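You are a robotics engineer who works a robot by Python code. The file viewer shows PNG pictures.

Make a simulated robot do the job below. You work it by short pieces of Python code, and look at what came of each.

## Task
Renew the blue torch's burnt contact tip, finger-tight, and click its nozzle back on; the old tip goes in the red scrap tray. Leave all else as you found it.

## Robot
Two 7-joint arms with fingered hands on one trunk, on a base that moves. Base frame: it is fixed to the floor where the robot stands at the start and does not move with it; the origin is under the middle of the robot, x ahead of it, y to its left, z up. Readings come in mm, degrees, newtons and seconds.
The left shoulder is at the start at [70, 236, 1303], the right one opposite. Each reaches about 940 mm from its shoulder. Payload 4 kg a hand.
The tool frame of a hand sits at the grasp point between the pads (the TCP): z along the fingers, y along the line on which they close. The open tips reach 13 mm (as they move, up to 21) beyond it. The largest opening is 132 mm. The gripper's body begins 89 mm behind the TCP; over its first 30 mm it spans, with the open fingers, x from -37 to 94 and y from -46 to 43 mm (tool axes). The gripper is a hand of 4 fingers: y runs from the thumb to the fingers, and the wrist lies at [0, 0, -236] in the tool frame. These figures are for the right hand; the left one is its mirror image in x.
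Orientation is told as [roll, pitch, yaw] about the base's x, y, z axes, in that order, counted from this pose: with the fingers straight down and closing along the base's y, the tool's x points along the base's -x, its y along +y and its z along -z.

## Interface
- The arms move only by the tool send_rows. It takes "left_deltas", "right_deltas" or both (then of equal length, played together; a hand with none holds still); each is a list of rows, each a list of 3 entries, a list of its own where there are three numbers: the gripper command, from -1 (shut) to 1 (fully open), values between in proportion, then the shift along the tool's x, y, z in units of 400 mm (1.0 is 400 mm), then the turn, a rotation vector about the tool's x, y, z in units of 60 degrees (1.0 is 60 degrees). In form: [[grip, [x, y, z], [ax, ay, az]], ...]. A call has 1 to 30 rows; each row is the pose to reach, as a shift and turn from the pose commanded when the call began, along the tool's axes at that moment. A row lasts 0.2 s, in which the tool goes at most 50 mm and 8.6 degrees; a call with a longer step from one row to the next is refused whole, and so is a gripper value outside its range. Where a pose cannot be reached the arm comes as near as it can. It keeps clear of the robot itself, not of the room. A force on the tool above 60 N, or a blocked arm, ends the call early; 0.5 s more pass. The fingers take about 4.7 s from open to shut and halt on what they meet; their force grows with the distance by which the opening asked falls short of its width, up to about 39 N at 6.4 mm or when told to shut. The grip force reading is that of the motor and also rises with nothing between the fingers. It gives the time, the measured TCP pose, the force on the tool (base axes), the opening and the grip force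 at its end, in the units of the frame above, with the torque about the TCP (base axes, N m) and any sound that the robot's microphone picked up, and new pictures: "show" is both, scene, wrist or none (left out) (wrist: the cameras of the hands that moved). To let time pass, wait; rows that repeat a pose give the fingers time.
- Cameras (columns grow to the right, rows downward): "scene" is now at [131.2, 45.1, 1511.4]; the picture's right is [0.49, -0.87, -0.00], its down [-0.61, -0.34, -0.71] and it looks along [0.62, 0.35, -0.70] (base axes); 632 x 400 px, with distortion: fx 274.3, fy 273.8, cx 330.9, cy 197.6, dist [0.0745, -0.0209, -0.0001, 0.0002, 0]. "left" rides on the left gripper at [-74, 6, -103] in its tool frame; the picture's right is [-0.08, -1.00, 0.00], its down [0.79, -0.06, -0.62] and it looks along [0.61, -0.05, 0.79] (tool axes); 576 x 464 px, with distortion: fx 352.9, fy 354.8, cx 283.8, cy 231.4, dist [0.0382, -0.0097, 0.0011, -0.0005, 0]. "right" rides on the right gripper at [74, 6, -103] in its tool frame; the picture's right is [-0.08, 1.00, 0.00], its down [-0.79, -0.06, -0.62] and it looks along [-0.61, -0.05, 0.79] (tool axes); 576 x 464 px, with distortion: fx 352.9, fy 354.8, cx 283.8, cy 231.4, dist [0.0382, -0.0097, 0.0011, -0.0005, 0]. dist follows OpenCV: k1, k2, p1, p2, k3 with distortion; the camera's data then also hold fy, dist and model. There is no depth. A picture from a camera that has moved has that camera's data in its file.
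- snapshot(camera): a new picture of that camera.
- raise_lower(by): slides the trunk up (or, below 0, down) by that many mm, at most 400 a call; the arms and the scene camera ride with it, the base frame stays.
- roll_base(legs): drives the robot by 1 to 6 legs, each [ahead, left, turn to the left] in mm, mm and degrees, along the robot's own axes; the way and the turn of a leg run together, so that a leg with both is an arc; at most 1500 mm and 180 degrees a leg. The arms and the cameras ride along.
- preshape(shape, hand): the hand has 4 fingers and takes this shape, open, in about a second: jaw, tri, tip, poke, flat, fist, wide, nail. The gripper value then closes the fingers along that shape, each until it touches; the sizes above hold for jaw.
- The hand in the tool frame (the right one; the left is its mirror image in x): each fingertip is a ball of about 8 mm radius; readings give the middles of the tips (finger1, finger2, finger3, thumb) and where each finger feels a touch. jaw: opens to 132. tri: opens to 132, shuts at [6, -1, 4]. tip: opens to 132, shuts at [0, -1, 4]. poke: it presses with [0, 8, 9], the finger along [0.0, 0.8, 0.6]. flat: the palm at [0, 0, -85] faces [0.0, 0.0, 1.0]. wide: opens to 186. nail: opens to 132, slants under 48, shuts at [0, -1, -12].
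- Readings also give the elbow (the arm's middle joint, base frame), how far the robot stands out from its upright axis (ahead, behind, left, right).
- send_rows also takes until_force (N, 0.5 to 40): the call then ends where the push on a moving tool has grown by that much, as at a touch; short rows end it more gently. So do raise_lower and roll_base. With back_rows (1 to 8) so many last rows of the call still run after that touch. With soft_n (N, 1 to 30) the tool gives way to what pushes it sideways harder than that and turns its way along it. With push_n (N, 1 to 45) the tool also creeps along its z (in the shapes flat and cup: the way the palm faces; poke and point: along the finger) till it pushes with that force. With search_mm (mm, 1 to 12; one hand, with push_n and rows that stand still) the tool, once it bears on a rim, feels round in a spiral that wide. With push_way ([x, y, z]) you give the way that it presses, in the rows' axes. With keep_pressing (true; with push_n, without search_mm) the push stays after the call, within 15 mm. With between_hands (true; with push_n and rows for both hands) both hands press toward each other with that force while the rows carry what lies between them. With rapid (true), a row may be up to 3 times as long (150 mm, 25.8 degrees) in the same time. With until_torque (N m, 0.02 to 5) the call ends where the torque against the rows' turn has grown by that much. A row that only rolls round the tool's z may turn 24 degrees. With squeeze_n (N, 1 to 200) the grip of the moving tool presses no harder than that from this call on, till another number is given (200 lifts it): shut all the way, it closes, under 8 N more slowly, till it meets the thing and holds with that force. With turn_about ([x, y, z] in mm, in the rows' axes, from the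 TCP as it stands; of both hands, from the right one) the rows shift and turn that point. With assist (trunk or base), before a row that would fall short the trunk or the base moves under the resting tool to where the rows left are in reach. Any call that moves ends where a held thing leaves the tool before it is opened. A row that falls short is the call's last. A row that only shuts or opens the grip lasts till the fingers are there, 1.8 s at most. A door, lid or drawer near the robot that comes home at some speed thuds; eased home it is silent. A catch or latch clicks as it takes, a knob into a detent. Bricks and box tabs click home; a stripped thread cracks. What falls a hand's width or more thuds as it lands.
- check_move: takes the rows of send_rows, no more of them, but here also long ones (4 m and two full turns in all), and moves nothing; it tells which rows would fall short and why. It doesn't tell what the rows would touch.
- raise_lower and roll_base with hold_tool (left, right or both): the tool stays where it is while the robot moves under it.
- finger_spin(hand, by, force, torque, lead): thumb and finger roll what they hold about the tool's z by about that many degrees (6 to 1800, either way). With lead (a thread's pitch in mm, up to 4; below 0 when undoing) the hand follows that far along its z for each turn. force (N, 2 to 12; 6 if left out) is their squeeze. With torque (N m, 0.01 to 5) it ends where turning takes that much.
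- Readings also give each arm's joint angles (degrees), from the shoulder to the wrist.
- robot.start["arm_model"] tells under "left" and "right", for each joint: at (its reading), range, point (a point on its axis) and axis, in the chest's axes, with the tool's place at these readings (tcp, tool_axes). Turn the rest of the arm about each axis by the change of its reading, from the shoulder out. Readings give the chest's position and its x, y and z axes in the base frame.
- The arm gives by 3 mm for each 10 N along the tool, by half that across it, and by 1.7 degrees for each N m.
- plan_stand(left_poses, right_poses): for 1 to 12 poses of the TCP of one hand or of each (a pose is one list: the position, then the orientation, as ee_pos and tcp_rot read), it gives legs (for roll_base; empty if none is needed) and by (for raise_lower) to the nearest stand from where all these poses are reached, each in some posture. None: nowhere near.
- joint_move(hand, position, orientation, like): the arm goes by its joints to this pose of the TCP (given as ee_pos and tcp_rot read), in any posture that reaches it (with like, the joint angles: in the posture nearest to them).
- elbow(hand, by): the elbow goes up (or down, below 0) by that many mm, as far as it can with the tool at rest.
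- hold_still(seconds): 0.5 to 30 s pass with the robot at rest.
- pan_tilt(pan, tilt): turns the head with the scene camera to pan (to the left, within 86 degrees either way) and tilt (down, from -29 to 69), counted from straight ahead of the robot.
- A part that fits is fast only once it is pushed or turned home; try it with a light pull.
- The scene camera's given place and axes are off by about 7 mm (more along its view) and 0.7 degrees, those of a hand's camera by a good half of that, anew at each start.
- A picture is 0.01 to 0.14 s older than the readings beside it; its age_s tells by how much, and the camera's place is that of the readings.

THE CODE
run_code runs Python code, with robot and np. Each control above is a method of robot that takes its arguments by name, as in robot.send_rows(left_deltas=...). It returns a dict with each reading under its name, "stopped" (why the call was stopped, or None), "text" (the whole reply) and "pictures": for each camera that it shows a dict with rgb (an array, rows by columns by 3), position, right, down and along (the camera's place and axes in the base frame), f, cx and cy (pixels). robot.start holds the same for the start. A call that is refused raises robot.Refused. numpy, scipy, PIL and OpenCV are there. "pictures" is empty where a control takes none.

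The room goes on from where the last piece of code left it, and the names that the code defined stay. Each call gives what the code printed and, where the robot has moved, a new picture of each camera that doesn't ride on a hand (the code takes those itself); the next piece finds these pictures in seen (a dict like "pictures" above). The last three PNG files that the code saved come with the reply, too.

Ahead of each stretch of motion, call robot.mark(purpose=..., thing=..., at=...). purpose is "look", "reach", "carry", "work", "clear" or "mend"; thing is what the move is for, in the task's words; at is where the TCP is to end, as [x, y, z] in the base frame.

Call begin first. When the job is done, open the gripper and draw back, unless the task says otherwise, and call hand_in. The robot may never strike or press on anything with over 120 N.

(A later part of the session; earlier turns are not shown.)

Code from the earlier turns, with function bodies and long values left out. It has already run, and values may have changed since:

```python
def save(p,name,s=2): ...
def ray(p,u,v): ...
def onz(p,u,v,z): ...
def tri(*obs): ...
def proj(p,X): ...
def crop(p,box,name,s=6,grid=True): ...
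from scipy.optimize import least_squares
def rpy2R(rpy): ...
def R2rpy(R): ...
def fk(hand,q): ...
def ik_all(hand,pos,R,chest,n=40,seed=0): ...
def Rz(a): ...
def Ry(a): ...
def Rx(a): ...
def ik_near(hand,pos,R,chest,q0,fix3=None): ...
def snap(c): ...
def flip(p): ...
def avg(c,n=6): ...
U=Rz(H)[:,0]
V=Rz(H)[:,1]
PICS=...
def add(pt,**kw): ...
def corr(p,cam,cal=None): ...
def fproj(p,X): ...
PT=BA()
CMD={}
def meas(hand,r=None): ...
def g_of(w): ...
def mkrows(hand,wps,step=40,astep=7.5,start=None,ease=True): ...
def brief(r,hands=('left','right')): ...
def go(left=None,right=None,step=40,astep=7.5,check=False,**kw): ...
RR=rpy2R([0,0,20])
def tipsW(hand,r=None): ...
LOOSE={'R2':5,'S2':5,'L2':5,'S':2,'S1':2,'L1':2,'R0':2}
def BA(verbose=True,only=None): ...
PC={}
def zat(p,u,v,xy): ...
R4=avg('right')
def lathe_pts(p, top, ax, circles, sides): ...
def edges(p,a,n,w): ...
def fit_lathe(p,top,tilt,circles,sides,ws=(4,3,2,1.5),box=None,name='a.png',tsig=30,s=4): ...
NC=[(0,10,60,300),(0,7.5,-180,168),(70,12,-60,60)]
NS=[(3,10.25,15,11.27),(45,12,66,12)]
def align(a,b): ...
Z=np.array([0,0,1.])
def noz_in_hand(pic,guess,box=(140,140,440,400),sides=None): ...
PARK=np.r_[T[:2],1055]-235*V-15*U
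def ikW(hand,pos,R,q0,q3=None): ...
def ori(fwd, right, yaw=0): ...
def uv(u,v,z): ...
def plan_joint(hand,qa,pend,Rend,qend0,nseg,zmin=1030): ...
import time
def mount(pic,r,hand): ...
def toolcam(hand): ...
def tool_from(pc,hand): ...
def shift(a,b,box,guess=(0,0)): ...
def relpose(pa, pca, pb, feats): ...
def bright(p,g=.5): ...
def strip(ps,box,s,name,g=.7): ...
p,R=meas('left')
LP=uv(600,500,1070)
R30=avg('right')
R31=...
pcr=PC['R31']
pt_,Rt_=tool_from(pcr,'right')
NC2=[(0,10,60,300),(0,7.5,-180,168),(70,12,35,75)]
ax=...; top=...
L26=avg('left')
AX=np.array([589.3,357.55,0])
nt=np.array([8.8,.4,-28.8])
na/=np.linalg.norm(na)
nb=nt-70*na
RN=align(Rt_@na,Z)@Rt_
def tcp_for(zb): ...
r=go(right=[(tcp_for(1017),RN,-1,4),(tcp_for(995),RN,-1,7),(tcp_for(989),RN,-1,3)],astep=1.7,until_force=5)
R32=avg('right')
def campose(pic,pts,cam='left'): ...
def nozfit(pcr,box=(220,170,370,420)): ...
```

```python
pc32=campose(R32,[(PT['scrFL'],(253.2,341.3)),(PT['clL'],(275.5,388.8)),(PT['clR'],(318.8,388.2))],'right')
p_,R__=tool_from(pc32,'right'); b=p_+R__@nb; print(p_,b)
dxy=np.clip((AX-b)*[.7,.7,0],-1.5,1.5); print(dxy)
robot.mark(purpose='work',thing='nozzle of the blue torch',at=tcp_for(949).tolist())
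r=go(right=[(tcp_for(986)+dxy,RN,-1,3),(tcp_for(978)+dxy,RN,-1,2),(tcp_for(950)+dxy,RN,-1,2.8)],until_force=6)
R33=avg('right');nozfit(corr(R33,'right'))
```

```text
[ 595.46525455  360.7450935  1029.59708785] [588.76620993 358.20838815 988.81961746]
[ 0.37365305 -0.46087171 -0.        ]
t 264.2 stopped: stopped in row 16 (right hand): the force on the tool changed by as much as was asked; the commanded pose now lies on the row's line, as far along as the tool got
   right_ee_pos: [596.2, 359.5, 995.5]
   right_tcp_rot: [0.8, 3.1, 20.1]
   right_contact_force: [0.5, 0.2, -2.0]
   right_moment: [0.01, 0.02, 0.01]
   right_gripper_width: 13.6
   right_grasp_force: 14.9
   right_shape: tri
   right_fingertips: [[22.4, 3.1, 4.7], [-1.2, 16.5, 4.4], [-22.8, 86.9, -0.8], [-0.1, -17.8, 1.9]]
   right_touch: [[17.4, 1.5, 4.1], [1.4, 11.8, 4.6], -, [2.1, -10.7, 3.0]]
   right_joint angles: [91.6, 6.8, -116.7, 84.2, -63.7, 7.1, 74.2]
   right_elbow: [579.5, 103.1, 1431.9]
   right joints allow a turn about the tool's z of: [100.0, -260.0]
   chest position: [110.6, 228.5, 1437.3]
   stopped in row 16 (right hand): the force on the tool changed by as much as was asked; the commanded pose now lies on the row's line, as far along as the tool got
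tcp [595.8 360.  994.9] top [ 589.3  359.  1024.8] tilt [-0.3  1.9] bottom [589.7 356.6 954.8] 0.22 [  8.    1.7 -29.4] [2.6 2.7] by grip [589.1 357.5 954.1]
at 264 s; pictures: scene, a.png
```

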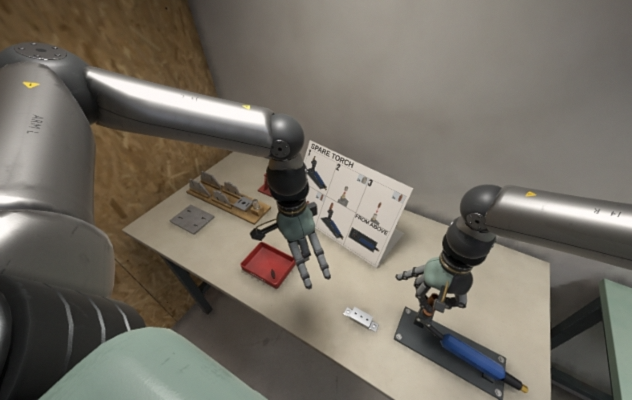

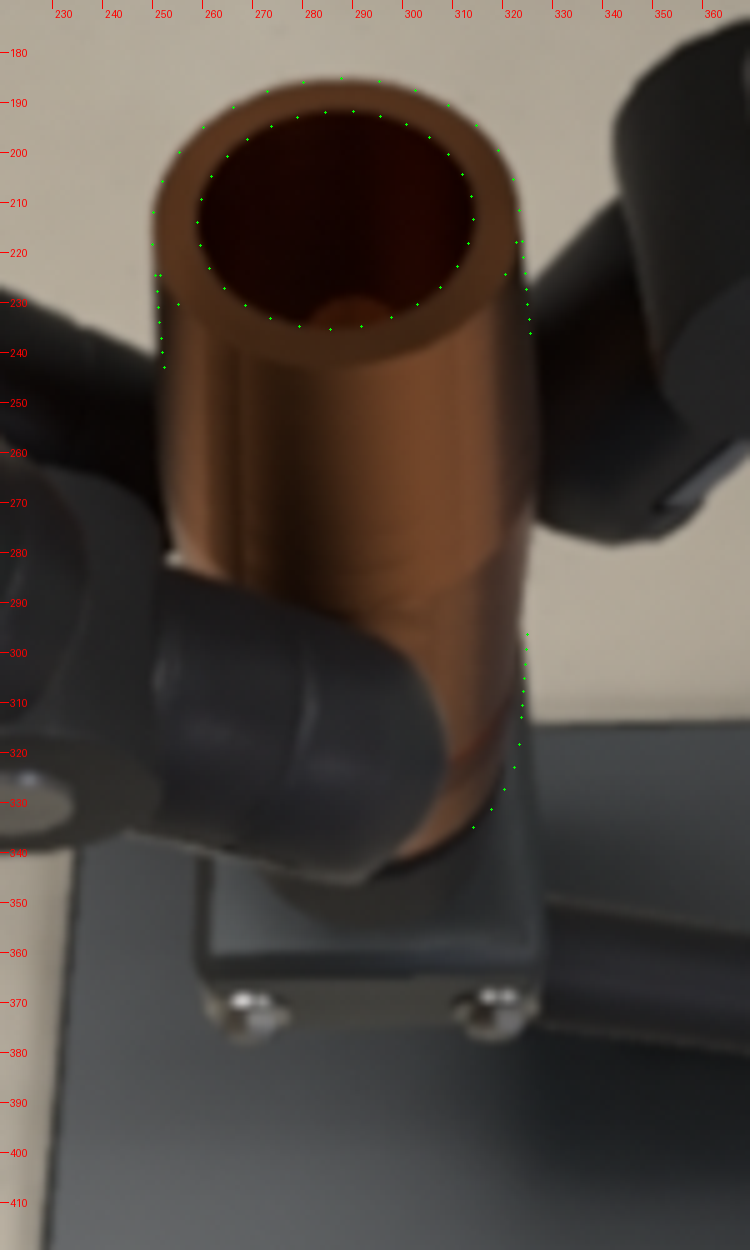

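```python
p,R=meas('right'); CMD['right']=(p,RN)
r=go(right=[(p-13*Z,RN,-1,1.0)],until_force=24,squeeze_n=30)
R34=avg('right');nozfit(corr(R34,'right'))
```

```text
t 267.2 stopped: None
   right_ee_pos: [596.7, 359.2, 988.7]
   right_tcp_rot: [0.9, 2.9, 20.2]
   right_contact_force: [-1.5, -1.8, 12.9]
   right_moment: [0.0, 0.06, 0.0]
   right_gripper_width: 14.2
   right_grasp_force: 30.0
   right_shape: tri
   right_fingertips: [[22.5, -1.3, 3.1], [-1.2, 16.5, 4.4], [-22.8, 86.9, -0.8], [0.1, -17.5, 2.5]]
   right_touch: [[18.2, 0.8, 1.3], [1.5, 13.0, 5.8], -, [2.2, -10.4, 2.2]]
   right_joint angles: [90.7, 6.5, -117.0, 82.8, -63.2, 6.9, 73.3]
   right_elbow: [580.2, 106.6, 1431.0]
   right joints allow a turn about the tool's z of: [110.0, -260.0]
   chest position: [108.6, 227.7, 1438.1]
   heard: snap
tcp [596.5 358.7 989. ] top [ 586.9  355.9 1023.4] tilt [-0.6  0.4] bottom [587.7 355.4 953.4] 1.06 [ 11.7   1.2 -33.7] [3.4 1.6] by grip [589.8 356.3 948.3]
at 267 s; pictures: scene, a.png
```

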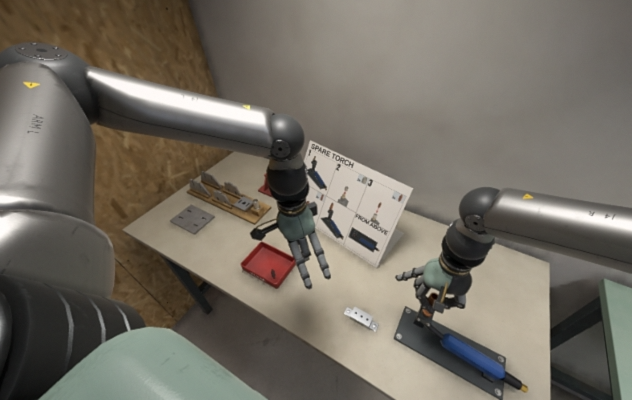

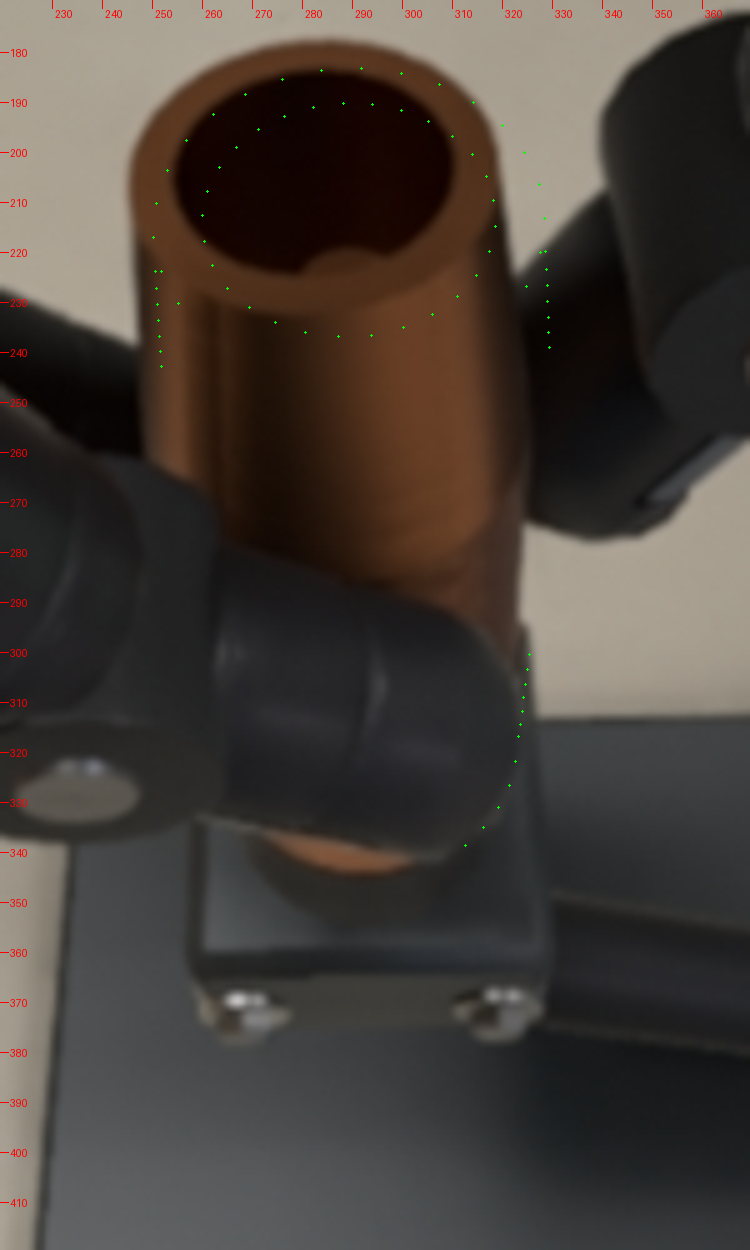

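```python
p=CMD['right'][0]
r=go(right=[(p+7.5*Z,RN,-1,1.25)],until_force=19,squeeze_n=15)
R35=avg('right');crop(R35,(170,140,420,400),'a.png',4)
```

```text
t 268.8 stopped: None
   right_ee_pos: [595.0, 360.9, 989.9]
   right_tcp_rot: [0.7, 3.1, 20.2]
   right_contact_force: [-0.3, -1.0, 0.9]
   right_moment: [-0.02, 0.01, 0.04]
   right_gripper_width: 13.7
   right_grasp_force: 15.3
   right_shape: tri
   right_fingertips: [[23.4, 0.5, 3.5], [-1.2, 16.5, 4.4], [-22.7, 83.7, 2.2], [0.1, -17.5, 2.5]]
   right_touch: [[16.5, 1.2, 4.3], [0.6, 11.9, 5.6], -, [2.1, -10.7, 3.1]]
   right_joint angles: [90.9, 6.6, -116.8, 83.4, -63.5, 6.7, 73.7]
   right_elbow: [578.5, 105.8, 1428.6]
   right joints allow a turn about the tool's z of: [110.0, -260.0]
   chest position: [111.0, 227.7, 1438.3]
at 269 s; pictures: scene, a.png
```

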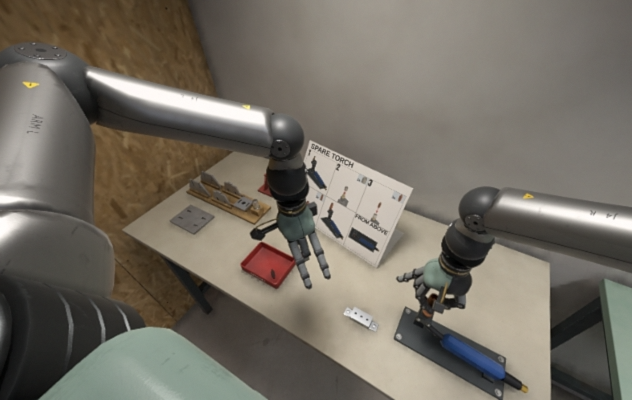

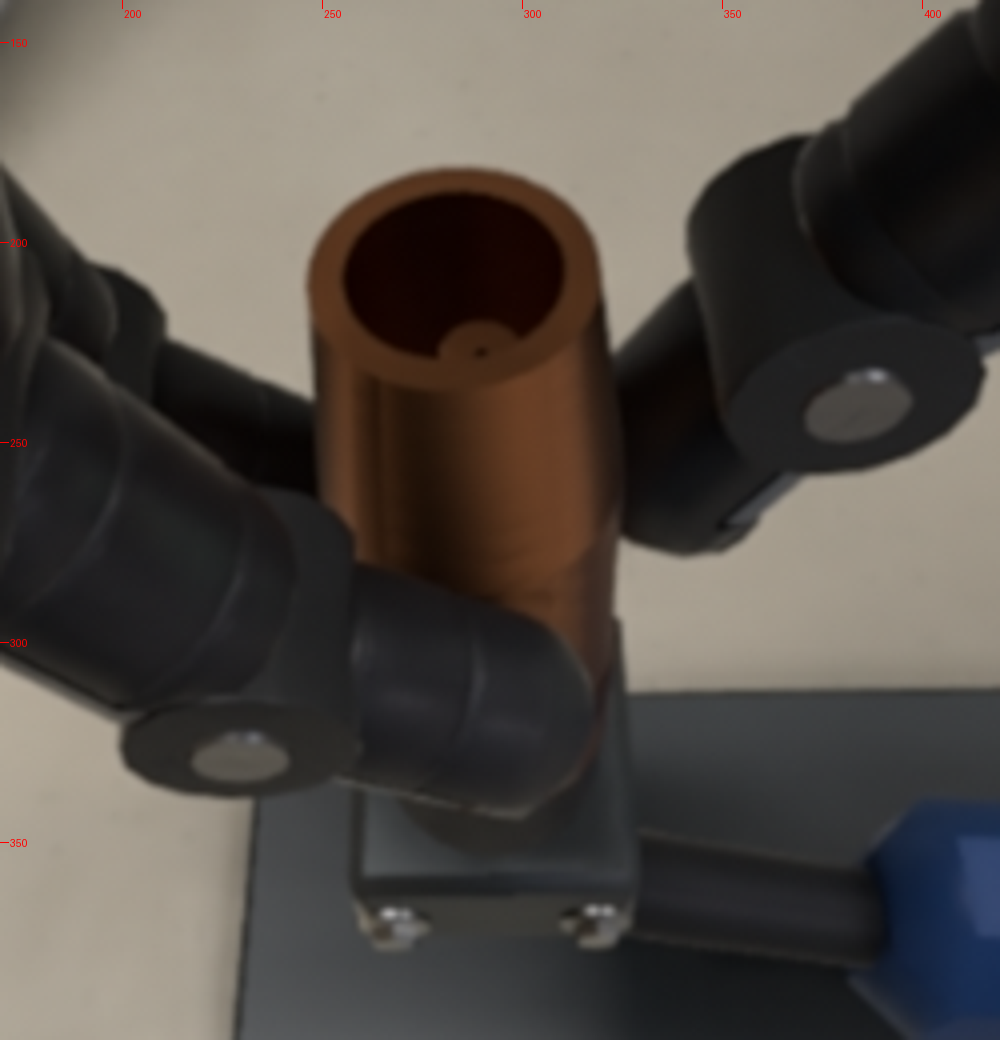

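```python
p=CMD['right'][0]
r=go(right=[(p+3.5*Z-0.8*RR[:,1],RN,-1,1.2)],until_force=7)
R36=avg('right');strip([R35,R36],(230,160,350,390),5,'a.png',1)
```

```text
t 269.7 stopped: None
   right_ee_pos: [595.5, 358.7, 991.1]
   right_tcp_rot: [0.8, 3.0, 20.1]
   right_contact_force: [1.3, -0.9, -4.9]
   right_moment: [0.03, -0.03, 0.05]
   right_gripper_width: 12.9
   right_grasp_force: 14.7
   right_shape: tri
   right_fingertips: [[22.2, 1.9, 3.4], [-0.1, 17.6, 5.1], [-22.7, 83.7, 2.2], [0.1, -17.5, 2.5]]
   right_touch: [[17.0, 1.6, 4.4], [1.3, 13.0, 5.0], -, [2.1, -10.6, 2.3]]
   right_joint angles: [91.0, 6.9, -116.7, 84.0, -63.6, 6.5, 73.9]
   right_elbow: [577.4, 102.3, 1428.8]
   right joints allow a turn about the tool's z of: [110.0, -260.0]
   chest position: [111.0, 228.5, 1437.5]
at 270 s; pictures: scene, a.png
```

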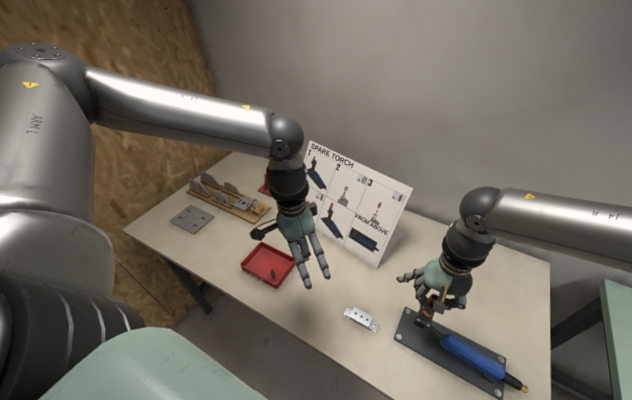

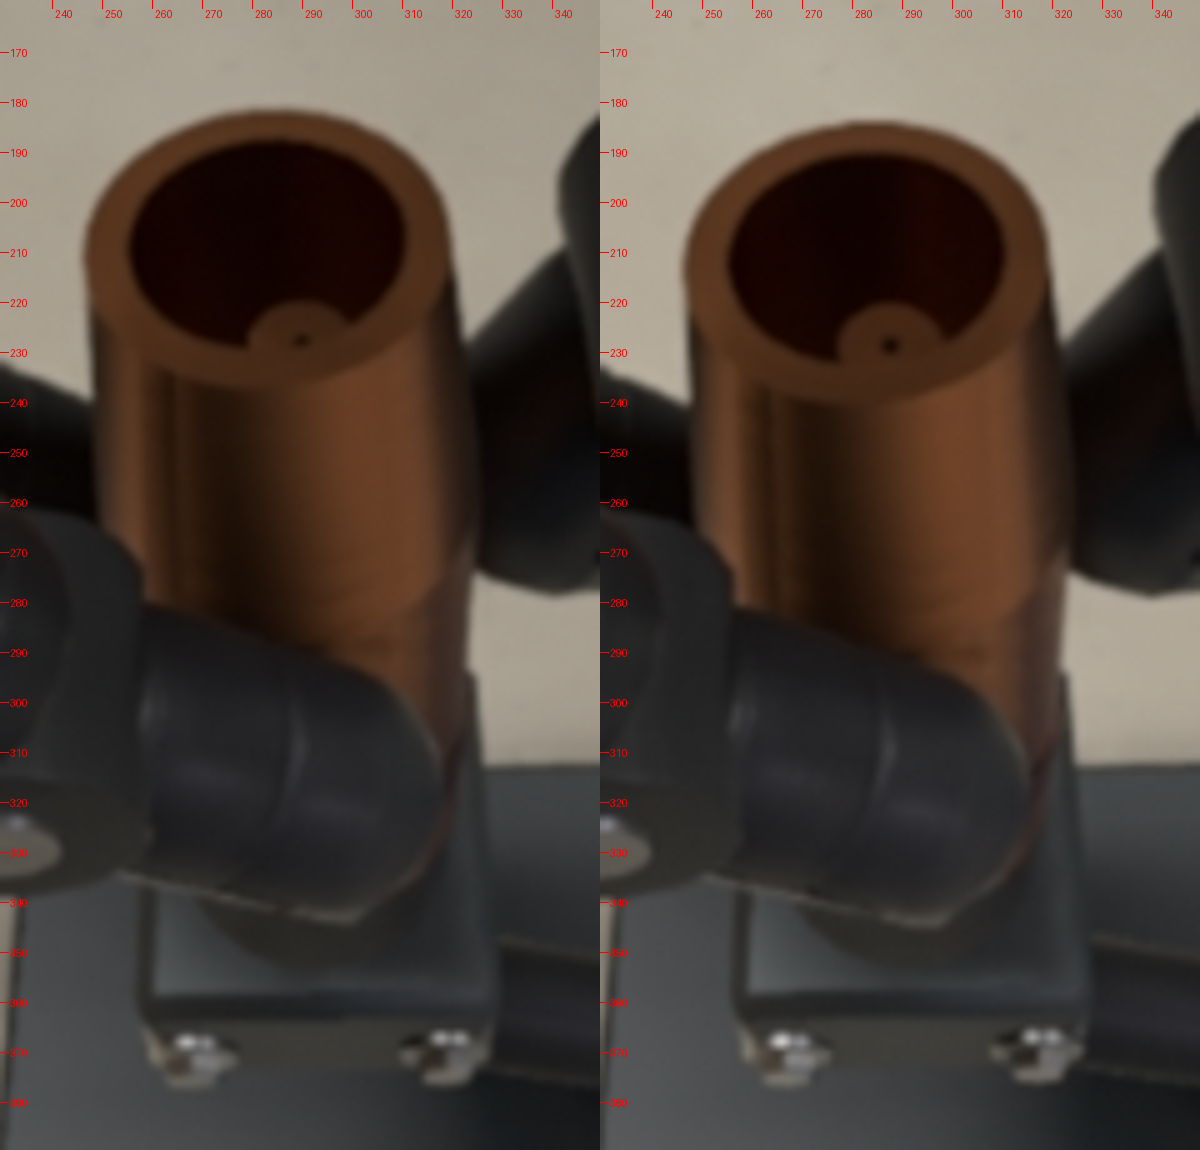

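```python
p=CMD['right'][0]-2.5*Z
END=uv(590,40,1110)
robot.mark(purpose='clear',thing='nozzle of the blue torch',at=END.tolist())
r=go(right=[(p,RN,-1),(p,RN,g_of(64)),(p,RN,g_of(64))])
time.sleep(1.5)
R37=avg('right')
top,ax,e=fit_lathe(corr(R37,'right'),np.array([589.3,357.5,1019.7]),np.zeros(2),NC,NS,ws=(7,5,3,2,1.5),box=(170,140,420,400));print(top.round(2),np.degrees(ax[:2]).round(1),e)
strip([R4,R37],(230,160,350,390),5,'b.png',.8)
```

```text
t 271.8 stopped: None
   right_ee_pos: [595.9, 359.6, 990.3]
   right_tcp_rot: [0.8, 3.1, 20.1]
   right_contact_force: [0.9, -0.1, -0.4]
   right_mean force: [0.22, 0.17, -0.19]
   right_moment: [-0.07, -0.01, -0.01]
   right_gripper_width: 65.1
   right_grasp_force: 0.0
   right_shape: tri
   right_fingertips: [[23.1, 39.5, 6.1], [-0.2, 41.6, 4.7], [-23.5, 98.4, -9.4], [0.1, -41.8, 4.1]]
   right_joint angles: [90.9, 6.7, -116.7, 83.5, -63.6, 6.6, 73.8]
   right_elbow: [577.8, 106.7, 1428.4]
   right joints allow a turn about the tool's z of: [110.0, -260.0]
   chest position: [110.6, 228.4, 1437.9]
[ 591.11  358.94 1020.22] [1.3 1.8] 0.23381318254241498
at 272 s; pictures: scene, a.png, b.png
```

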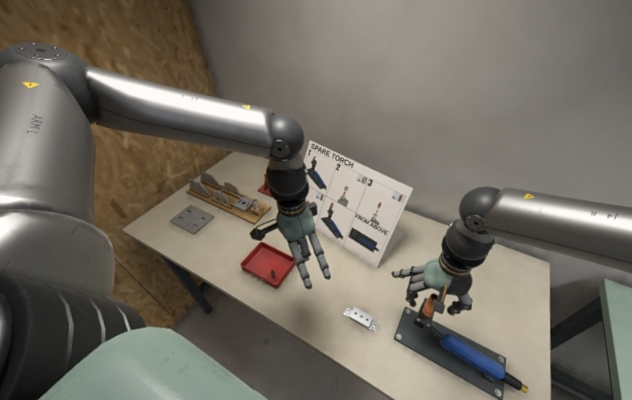

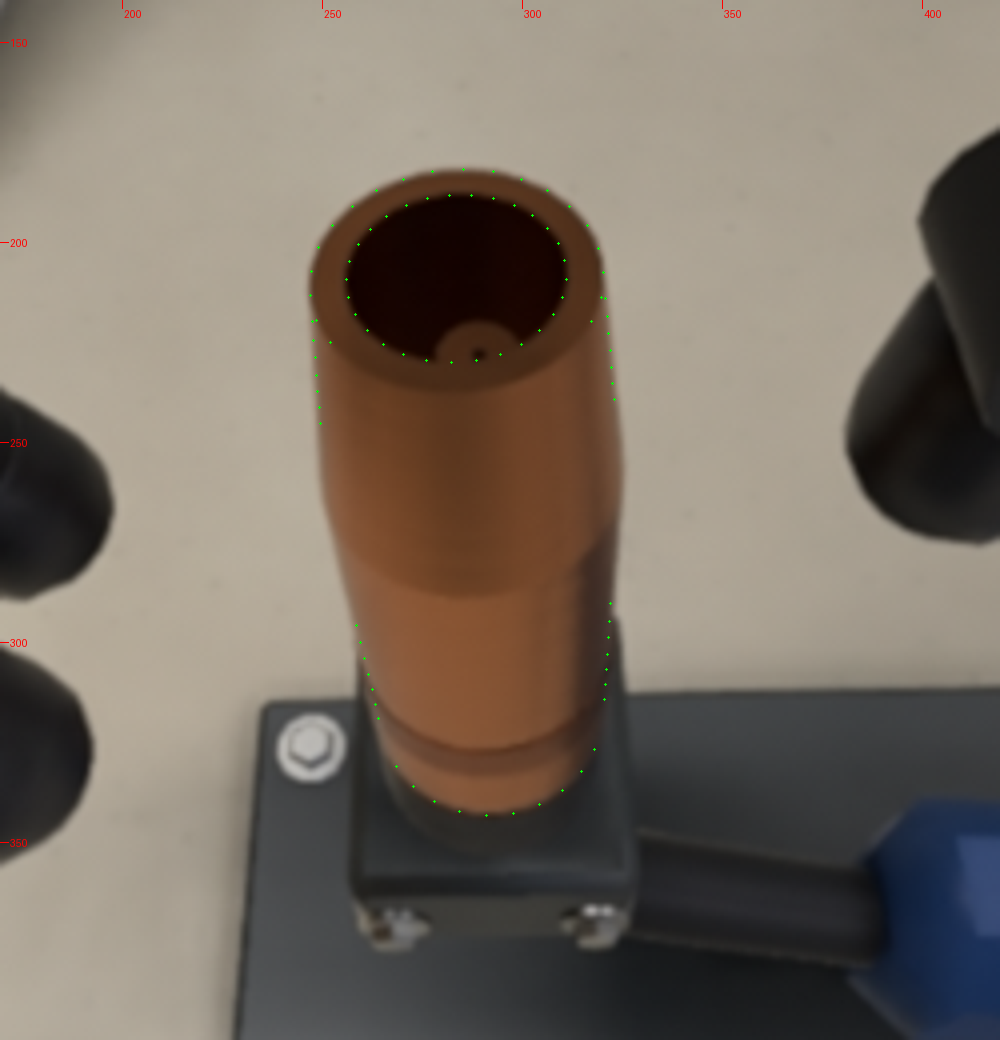

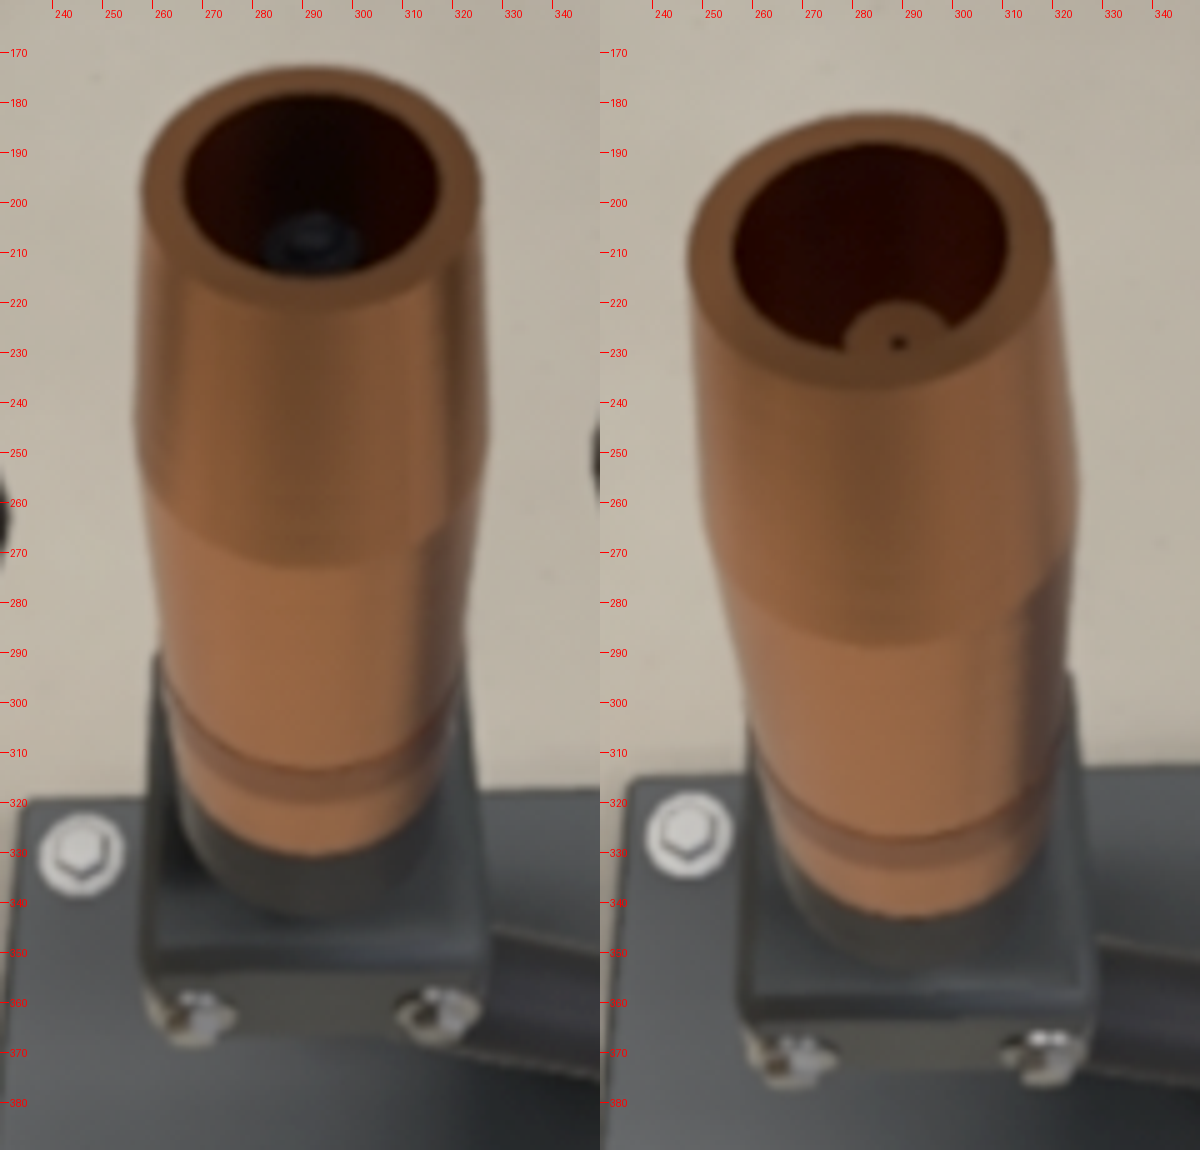

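```python
p=CMD['right'][0]
r=go(right=[(p+70*Z,RN,g_of(90),24),(END,RR,1.0,40)],left=[(CMD['left'][0],None,1.0)])
time.sleep(2)
S6=avg('scene');crop(S6,(220,225,540,400),'a.png',4)
```

```text
t 273.9 stopped: None
   left_ee_pos: [431.6, 649.2, 1067.2]
   left_tcp_rot: [0.5, 0.2, 165.3]
   left_contact_force: [0.1, -0.2, -0.3]
   left_moment: [0.0, 0.0, 0.01]
   left_gripper_width: 132.0
   left_grasp_force: 0.1
   left_shape: tip
   left_fingertips: [[-23.2, 102.2, -11.8], [1.3, 74.1, 5.3], [23.1, 102.6, -12.2], [0.7, -75.8, 3.5]]
   left_joint angles: [106.6, 60.3, -122.1, 120.0, -70.2, -1.5, 26.0]
   left_elbow: [208.8, 803.9, 1479.2]
   right_ee_pos: [552.6, 205.7, 1109.9]
   right_tcp_rot: [0.1, -0.2, 19.7]
   right_contact_force: [0.6, 0.0, -0.5]
   right_moment: [0.03, 0.01, -0.01]
   right_gripper_width: 131.5
   right_grasp_force: 0.1
   right_shape: tri
   right_fingertips: [[22.5, 74.6, 6.1], [0.0, 74.2, 5.0], [-23.5, 98.4, -9.4], [0.4, -76.0, 3.4]]
   right_joint angles: [107.5, 34.1, -114.3, 124.0, -70.2, 3.9, 84.2]
   right_elbow: [568.2, -63.5, 1520.3]
   left joints allow a turn about the tool's z of: [200.0, -150.0]
   right joints allow a turn about the tool's z of: [90.0, -260.0]
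   chest position: [110.5, 226.8, 1438.2]
at 274 s; pictures: scene, a.png
```

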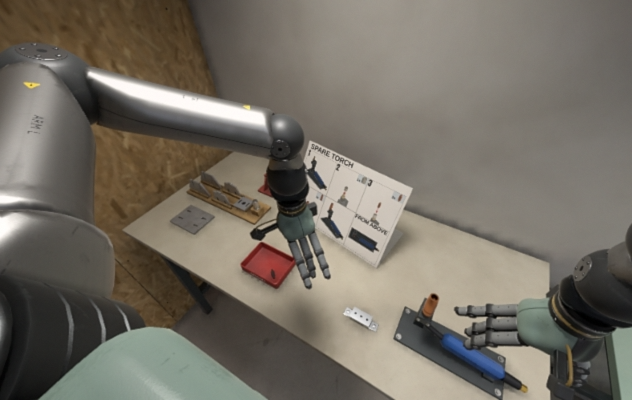

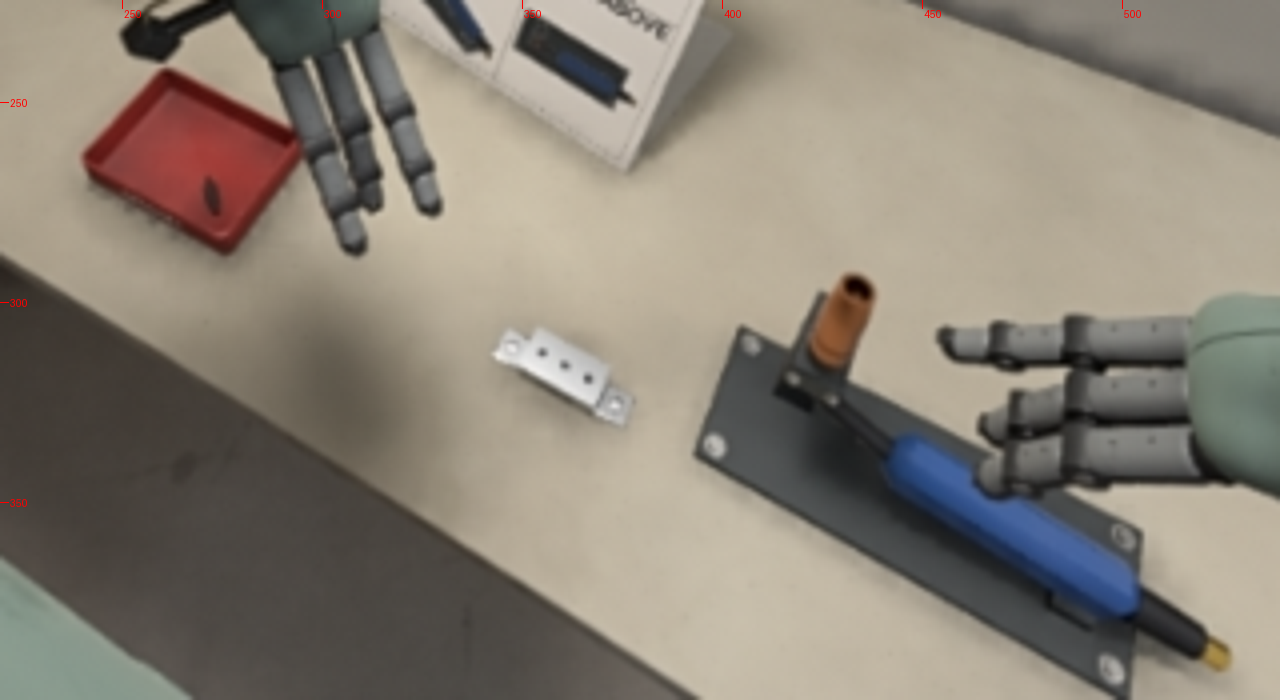

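Request:
hand_in()

```text
Handed in.
```

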